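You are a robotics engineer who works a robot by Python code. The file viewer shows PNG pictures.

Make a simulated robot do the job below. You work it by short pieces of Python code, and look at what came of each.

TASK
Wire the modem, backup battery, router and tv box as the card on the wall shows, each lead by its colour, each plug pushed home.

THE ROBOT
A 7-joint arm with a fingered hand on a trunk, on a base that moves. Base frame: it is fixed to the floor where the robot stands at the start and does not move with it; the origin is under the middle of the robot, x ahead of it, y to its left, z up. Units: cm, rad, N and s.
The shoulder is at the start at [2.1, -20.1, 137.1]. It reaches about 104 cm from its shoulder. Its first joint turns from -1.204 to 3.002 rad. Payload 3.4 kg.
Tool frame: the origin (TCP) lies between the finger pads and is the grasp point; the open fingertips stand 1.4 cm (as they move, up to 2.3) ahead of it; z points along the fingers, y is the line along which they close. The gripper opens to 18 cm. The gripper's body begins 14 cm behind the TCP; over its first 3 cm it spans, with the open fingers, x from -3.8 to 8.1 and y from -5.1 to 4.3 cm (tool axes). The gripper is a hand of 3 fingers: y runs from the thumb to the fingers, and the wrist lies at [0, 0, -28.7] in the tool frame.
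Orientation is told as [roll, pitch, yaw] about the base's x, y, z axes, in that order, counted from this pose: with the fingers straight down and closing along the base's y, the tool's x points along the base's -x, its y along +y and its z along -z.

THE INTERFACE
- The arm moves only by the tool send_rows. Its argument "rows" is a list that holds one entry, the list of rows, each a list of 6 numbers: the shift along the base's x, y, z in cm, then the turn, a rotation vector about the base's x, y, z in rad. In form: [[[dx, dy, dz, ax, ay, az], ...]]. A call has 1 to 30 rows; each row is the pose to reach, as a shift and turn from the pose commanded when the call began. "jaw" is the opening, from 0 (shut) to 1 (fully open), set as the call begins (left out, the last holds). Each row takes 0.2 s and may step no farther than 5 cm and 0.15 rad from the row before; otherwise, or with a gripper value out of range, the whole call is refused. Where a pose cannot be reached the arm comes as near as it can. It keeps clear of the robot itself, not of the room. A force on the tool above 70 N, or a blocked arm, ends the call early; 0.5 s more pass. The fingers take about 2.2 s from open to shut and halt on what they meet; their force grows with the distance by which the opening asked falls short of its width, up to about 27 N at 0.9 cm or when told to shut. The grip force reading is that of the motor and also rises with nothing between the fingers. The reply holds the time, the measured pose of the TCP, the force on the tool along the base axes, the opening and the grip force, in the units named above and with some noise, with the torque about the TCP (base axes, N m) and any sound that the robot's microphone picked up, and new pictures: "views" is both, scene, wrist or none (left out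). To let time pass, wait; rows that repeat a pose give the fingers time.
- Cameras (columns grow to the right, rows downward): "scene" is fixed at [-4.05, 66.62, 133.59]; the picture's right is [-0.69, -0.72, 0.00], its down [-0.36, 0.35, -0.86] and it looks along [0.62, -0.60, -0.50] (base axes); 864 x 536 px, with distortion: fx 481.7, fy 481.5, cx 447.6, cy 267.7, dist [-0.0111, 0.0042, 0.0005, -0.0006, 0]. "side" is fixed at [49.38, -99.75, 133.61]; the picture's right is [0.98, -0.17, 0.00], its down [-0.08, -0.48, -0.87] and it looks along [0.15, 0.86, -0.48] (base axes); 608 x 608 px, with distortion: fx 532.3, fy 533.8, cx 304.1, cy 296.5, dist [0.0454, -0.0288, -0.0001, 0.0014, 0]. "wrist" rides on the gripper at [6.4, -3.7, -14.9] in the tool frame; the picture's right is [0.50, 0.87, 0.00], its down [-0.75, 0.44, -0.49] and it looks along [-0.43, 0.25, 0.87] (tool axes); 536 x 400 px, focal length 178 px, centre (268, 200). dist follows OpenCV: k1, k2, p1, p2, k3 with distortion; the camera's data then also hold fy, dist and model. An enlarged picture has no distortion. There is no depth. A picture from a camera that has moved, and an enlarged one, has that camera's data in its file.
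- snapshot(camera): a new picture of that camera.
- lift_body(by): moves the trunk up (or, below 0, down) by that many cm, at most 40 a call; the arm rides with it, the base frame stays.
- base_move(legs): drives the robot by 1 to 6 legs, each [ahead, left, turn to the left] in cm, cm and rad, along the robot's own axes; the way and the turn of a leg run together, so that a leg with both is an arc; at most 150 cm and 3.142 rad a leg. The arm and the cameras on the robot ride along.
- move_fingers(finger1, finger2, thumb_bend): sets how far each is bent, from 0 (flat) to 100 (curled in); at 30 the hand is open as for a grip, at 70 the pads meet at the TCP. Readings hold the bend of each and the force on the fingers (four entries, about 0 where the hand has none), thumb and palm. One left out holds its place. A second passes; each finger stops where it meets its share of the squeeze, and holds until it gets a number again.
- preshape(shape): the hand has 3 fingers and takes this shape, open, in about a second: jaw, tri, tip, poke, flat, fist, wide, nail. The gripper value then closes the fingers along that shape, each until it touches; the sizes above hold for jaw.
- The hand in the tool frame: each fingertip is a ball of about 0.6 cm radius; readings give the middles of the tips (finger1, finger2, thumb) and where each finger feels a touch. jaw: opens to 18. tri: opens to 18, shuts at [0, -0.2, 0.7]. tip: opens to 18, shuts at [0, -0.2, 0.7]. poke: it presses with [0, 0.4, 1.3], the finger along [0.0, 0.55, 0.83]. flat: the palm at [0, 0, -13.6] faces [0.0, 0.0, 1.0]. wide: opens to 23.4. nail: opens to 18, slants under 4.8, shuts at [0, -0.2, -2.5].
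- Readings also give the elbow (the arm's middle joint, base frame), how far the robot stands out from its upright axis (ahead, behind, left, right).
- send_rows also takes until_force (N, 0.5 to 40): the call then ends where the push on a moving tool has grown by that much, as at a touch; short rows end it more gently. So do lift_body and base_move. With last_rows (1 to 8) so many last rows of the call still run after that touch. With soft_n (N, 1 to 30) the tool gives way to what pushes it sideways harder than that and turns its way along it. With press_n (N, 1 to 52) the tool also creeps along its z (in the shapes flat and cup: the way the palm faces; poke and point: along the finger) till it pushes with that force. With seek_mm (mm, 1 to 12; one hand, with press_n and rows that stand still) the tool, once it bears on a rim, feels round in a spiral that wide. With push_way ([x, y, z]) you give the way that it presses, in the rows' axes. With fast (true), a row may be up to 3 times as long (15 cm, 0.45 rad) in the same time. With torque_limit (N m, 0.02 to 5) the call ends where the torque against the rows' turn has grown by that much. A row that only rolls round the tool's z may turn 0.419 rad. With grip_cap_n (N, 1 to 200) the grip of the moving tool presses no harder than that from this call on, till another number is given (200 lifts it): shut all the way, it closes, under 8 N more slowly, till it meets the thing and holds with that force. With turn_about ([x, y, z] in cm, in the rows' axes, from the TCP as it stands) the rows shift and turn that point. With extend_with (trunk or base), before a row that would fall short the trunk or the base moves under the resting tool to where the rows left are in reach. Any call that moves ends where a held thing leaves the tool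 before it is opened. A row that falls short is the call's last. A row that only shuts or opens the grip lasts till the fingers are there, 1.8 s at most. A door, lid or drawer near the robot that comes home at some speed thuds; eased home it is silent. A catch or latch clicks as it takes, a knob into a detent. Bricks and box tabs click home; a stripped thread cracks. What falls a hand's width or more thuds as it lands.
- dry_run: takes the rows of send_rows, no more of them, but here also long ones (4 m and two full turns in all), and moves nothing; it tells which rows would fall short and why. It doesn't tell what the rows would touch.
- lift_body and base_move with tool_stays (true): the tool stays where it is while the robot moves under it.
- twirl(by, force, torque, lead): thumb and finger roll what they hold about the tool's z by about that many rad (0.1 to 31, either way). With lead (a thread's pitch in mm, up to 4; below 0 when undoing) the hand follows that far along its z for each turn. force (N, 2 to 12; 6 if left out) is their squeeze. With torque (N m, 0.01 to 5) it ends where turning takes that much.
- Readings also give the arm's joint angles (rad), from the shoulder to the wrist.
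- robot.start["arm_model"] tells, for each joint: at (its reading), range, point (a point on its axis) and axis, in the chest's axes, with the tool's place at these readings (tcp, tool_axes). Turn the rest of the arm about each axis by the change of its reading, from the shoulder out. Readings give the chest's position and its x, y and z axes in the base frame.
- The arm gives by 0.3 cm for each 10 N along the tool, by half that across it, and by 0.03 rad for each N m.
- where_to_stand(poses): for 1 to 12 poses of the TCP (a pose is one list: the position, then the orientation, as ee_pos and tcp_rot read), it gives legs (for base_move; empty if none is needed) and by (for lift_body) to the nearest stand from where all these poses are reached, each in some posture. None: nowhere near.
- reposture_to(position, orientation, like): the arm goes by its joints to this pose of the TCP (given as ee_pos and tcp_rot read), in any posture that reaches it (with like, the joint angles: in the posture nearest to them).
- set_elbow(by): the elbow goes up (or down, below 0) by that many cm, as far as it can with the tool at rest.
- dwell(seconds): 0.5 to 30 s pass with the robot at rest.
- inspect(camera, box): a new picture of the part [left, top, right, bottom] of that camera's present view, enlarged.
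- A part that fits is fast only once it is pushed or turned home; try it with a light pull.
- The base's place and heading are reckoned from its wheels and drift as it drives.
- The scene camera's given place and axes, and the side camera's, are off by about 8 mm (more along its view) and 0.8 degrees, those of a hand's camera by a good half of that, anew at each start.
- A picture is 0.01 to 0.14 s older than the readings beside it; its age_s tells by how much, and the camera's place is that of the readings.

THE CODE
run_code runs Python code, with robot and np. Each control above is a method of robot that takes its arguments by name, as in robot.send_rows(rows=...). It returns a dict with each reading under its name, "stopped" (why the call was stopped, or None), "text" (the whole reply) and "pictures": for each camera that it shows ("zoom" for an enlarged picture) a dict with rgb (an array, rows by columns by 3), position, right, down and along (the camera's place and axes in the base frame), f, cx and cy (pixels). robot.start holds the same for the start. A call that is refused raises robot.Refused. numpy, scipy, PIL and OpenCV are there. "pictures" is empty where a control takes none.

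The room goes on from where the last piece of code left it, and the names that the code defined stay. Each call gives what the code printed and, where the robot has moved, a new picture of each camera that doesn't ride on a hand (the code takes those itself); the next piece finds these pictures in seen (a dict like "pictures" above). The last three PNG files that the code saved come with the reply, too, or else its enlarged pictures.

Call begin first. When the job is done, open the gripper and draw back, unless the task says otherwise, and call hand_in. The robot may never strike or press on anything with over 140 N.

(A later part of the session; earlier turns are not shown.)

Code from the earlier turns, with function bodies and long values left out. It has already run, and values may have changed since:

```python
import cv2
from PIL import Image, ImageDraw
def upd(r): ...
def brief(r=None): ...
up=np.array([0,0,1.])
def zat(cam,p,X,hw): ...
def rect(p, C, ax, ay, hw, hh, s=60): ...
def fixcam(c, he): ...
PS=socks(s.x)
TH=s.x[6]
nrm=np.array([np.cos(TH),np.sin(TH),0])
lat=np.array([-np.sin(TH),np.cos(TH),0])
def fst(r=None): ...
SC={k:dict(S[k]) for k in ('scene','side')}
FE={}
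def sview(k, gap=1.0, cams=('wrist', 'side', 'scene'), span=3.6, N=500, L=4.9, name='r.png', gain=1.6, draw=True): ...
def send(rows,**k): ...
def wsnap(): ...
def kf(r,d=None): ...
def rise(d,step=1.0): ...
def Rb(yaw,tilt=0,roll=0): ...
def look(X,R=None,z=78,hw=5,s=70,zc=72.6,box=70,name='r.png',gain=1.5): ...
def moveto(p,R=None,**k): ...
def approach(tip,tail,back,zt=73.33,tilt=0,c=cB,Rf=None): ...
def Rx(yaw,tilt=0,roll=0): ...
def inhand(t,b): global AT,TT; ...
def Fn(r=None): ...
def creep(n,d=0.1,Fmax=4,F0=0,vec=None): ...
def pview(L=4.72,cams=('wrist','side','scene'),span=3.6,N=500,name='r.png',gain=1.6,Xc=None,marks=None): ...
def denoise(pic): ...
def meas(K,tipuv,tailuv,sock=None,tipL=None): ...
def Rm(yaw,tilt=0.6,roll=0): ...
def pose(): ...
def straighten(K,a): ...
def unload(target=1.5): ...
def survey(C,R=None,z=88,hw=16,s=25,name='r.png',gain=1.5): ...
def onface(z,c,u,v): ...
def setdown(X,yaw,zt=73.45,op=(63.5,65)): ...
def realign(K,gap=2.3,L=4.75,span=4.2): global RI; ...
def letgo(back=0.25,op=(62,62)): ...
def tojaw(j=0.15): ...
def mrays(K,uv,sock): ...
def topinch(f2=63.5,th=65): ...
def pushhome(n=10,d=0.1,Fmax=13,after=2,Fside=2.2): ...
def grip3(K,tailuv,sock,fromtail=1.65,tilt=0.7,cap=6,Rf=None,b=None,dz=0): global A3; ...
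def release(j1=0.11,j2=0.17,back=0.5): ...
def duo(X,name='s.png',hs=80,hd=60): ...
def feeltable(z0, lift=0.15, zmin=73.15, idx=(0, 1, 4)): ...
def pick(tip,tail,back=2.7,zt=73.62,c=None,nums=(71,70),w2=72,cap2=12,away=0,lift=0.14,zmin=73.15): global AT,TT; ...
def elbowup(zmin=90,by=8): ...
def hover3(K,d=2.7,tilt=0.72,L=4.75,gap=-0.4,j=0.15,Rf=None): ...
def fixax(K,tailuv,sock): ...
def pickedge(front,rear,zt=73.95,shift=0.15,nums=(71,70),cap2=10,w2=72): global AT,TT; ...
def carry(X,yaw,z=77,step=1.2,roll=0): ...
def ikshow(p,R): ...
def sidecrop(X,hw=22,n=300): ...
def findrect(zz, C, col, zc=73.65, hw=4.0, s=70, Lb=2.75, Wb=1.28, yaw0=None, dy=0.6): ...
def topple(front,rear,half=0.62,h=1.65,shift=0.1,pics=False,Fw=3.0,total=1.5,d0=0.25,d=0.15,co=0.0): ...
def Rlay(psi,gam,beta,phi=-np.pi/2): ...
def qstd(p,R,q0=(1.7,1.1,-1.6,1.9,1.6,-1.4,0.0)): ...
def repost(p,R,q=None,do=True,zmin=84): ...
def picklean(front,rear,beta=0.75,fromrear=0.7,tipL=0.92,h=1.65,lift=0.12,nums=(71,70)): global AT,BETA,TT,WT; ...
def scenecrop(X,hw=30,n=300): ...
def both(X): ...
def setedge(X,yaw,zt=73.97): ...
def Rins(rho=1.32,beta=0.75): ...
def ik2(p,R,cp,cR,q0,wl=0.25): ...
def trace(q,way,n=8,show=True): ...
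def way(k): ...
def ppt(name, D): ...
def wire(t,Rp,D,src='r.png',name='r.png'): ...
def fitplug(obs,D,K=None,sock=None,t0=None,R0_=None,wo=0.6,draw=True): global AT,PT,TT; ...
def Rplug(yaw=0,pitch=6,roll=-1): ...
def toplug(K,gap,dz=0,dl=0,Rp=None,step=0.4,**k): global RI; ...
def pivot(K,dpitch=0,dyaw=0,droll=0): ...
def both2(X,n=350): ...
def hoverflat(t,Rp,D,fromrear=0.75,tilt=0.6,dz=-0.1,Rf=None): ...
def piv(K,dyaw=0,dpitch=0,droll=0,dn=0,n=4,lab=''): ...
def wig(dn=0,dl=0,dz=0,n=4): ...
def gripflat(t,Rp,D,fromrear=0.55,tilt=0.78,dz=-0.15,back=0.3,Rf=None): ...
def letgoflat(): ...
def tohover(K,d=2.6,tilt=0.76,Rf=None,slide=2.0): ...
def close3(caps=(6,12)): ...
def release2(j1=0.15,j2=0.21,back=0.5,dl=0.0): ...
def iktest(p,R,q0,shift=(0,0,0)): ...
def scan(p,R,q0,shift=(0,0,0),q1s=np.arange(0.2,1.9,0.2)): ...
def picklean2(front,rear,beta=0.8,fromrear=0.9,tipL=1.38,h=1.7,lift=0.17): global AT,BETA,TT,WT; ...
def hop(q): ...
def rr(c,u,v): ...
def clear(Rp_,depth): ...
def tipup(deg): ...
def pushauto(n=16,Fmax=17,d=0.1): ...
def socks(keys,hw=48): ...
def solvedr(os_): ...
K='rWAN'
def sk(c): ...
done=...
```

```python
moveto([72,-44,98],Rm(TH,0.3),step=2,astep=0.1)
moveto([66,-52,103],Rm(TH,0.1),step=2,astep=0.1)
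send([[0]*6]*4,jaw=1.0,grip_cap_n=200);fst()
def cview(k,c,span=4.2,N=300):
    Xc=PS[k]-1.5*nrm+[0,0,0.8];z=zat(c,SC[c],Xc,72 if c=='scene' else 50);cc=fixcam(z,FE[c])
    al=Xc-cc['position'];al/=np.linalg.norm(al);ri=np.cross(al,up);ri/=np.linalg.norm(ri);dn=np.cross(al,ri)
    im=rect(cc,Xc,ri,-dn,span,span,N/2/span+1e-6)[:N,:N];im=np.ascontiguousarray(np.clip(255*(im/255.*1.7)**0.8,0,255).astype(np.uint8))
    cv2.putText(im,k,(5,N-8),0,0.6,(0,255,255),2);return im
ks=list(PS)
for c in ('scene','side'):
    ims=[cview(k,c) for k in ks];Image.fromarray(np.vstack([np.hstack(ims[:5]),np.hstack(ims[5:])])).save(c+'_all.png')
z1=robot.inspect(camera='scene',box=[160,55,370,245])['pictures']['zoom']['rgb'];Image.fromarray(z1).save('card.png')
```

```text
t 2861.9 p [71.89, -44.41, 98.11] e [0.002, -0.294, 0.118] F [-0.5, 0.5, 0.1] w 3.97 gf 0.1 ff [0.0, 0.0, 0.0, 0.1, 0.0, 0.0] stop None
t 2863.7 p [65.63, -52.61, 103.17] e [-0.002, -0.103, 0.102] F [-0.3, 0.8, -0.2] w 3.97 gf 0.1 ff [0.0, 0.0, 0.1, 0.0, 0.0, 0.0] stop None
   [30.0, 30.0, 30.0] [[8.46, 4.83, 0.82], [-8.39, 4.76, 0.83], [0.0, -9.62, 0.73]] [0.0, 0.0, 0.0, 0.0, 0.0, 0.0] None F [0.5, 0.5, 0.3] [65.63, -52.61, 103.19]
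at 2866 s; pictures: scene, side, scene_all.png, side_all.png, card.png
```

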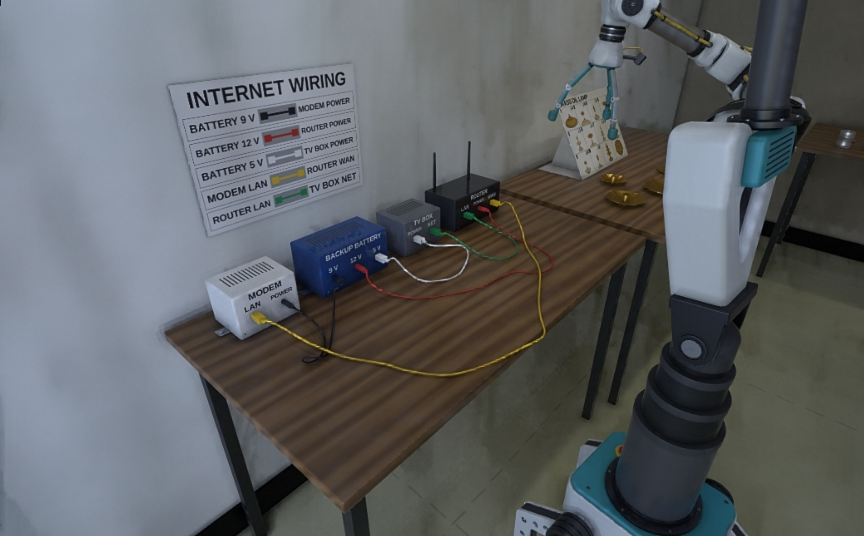

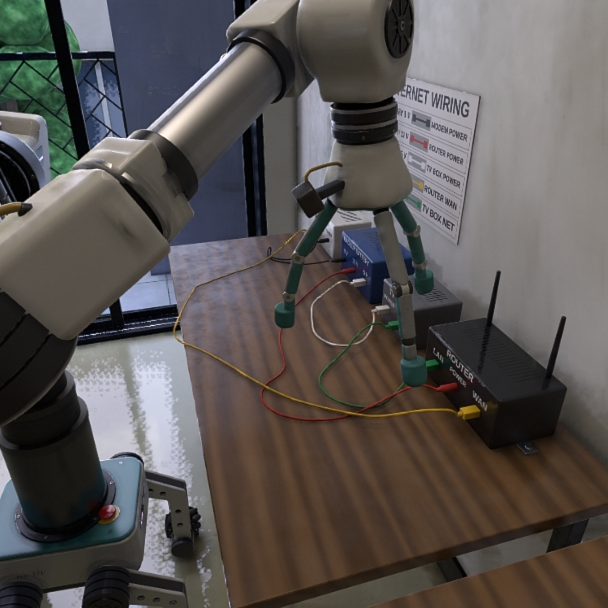

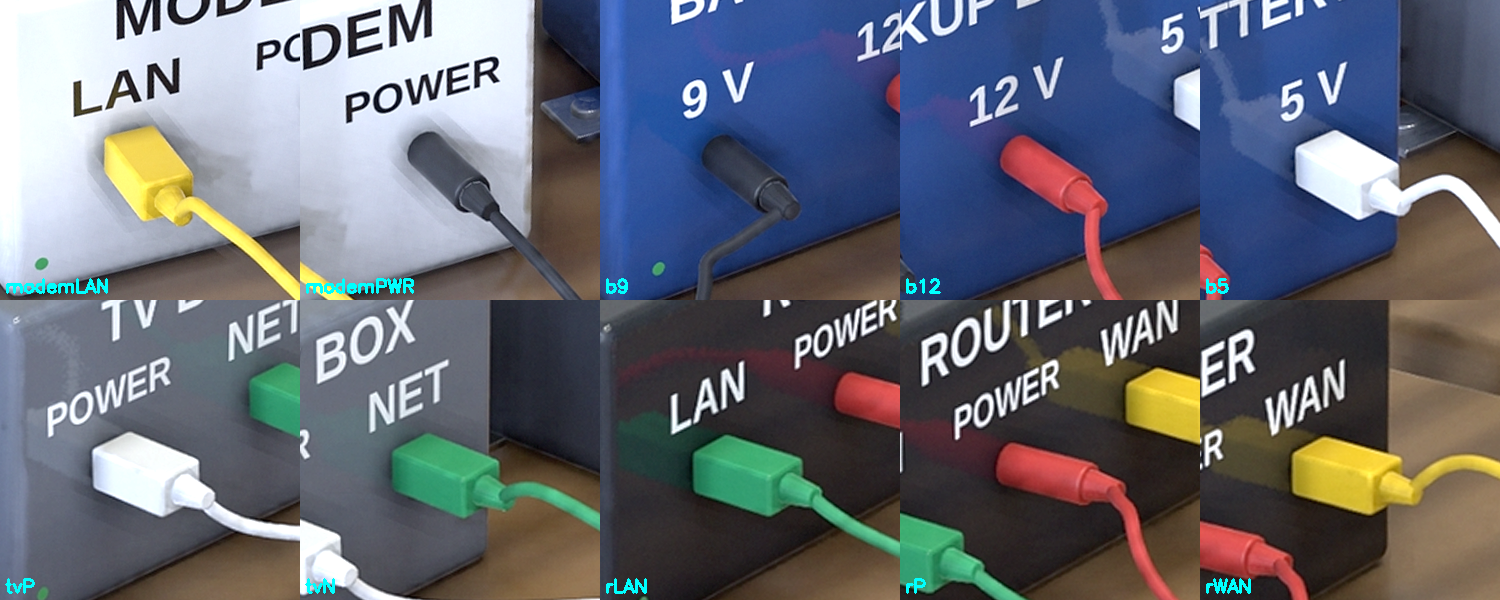

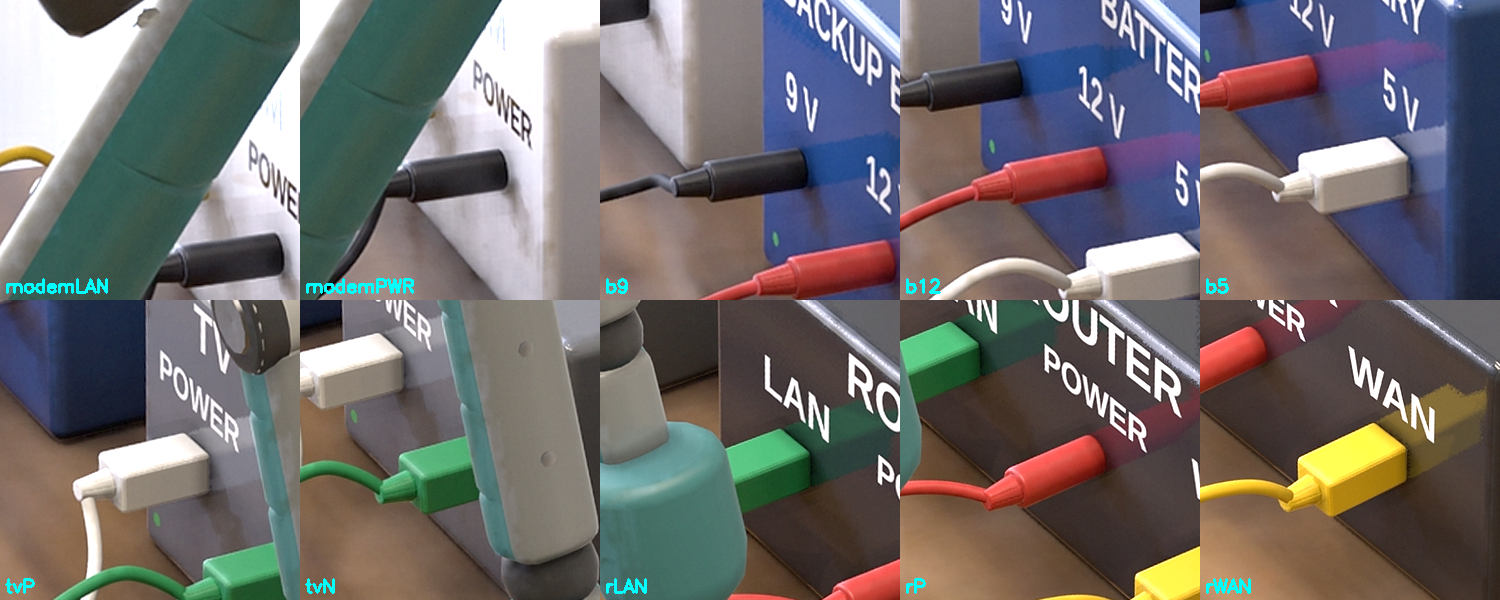

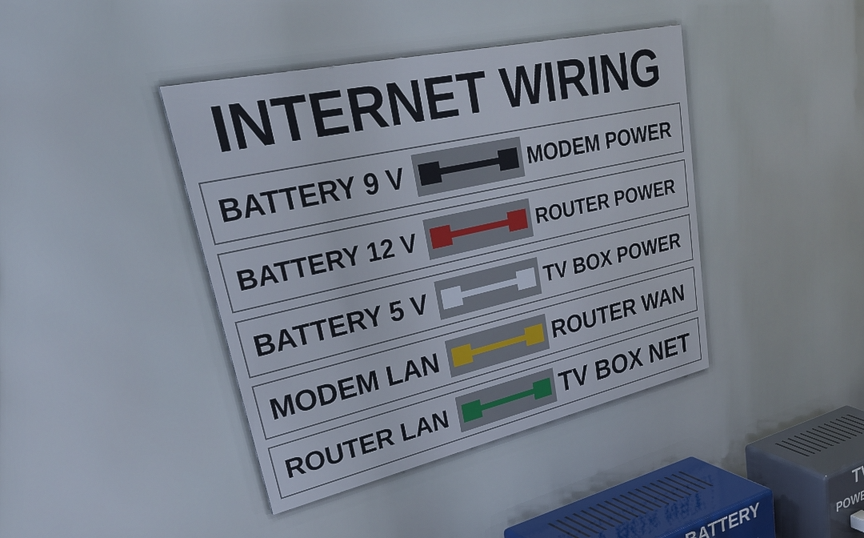

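```python
moveto([60,-50,103],Rm(TH,0.1),step=2,astep=0.1)
r=upd(robot.base_move(legs=[[-12,0,0]]));kf(r);print(r['stopped'],r['robot x, y, heading'],r['ee_pos'])
upd(robot.dwell(seconds=5));brief()
ims=[cview(k,'side',span=3.2) for k in ks];Image.fromarray(np.vstack([np.hstack(ims[:5]),np.hstack(ims[5:])])).save('side_all.png')
```

```text
t 2867.4 p [59.85, -50.59, 102.97] e [0.002, -0.1, 0.108] F [0.3, -0.3, 0.7] w 17.98 gf 0.1 ff [0.0, 0.0, 0.1, 0.1, 0.1, 0.0] stop None
None [1.55, -12.07, 0.001] [47.46, -50.62, 103.12]
t 2873.5 p [47.78, -50.57, 102.97] e [0.0, -0.099, 0.111] F [0.3, 0.3, -0.4] w 17.98 gf 0.1 ff [0.0, 0.0, 0.1, 0.1, 0.0, 0.0] stop None
at 2874 s; pictures: scene, side, side_all.png
```

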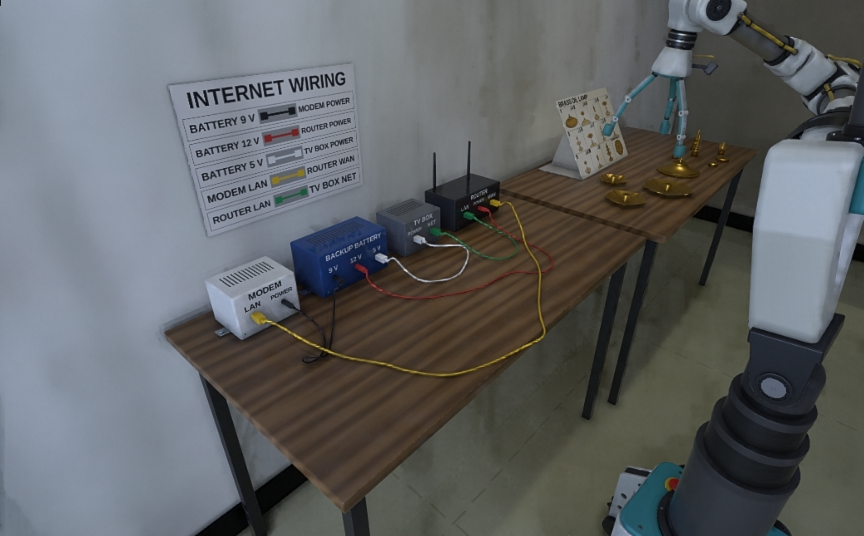

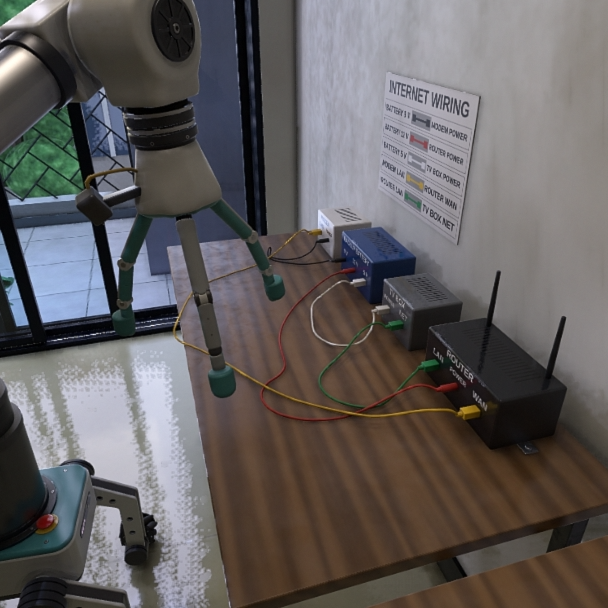

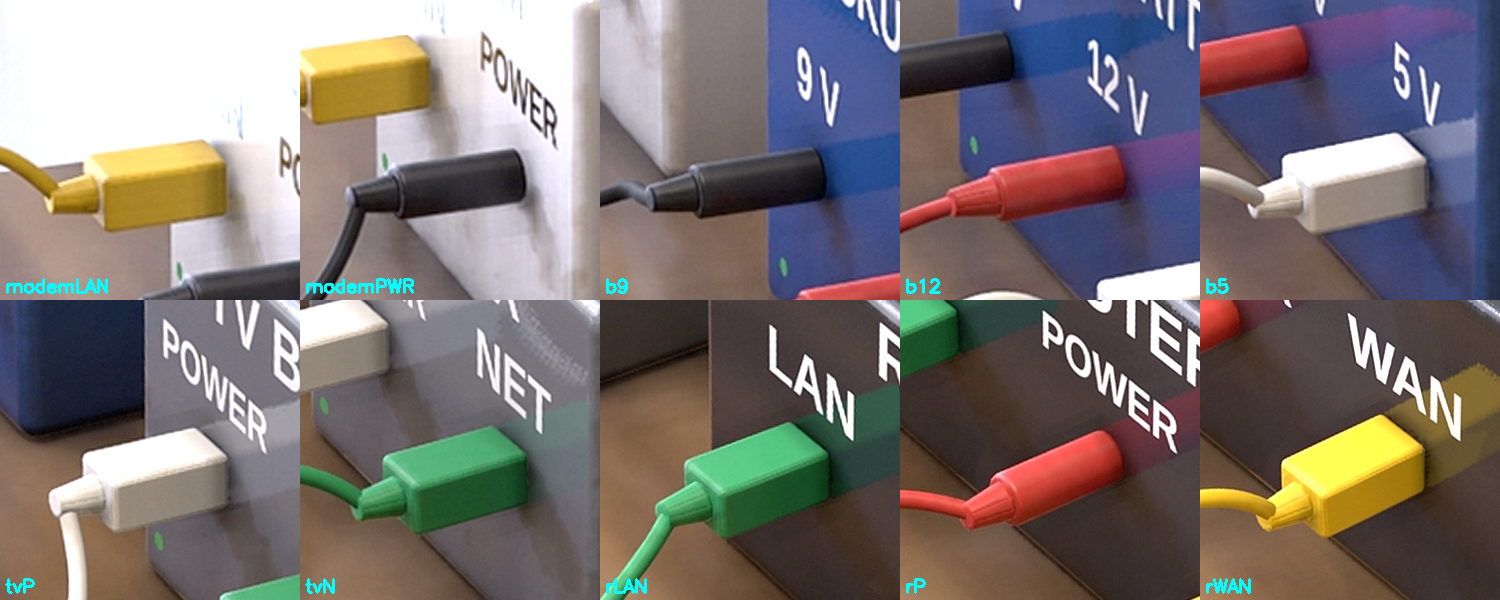

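Request:
hand_in()

```text
Handed in.
```

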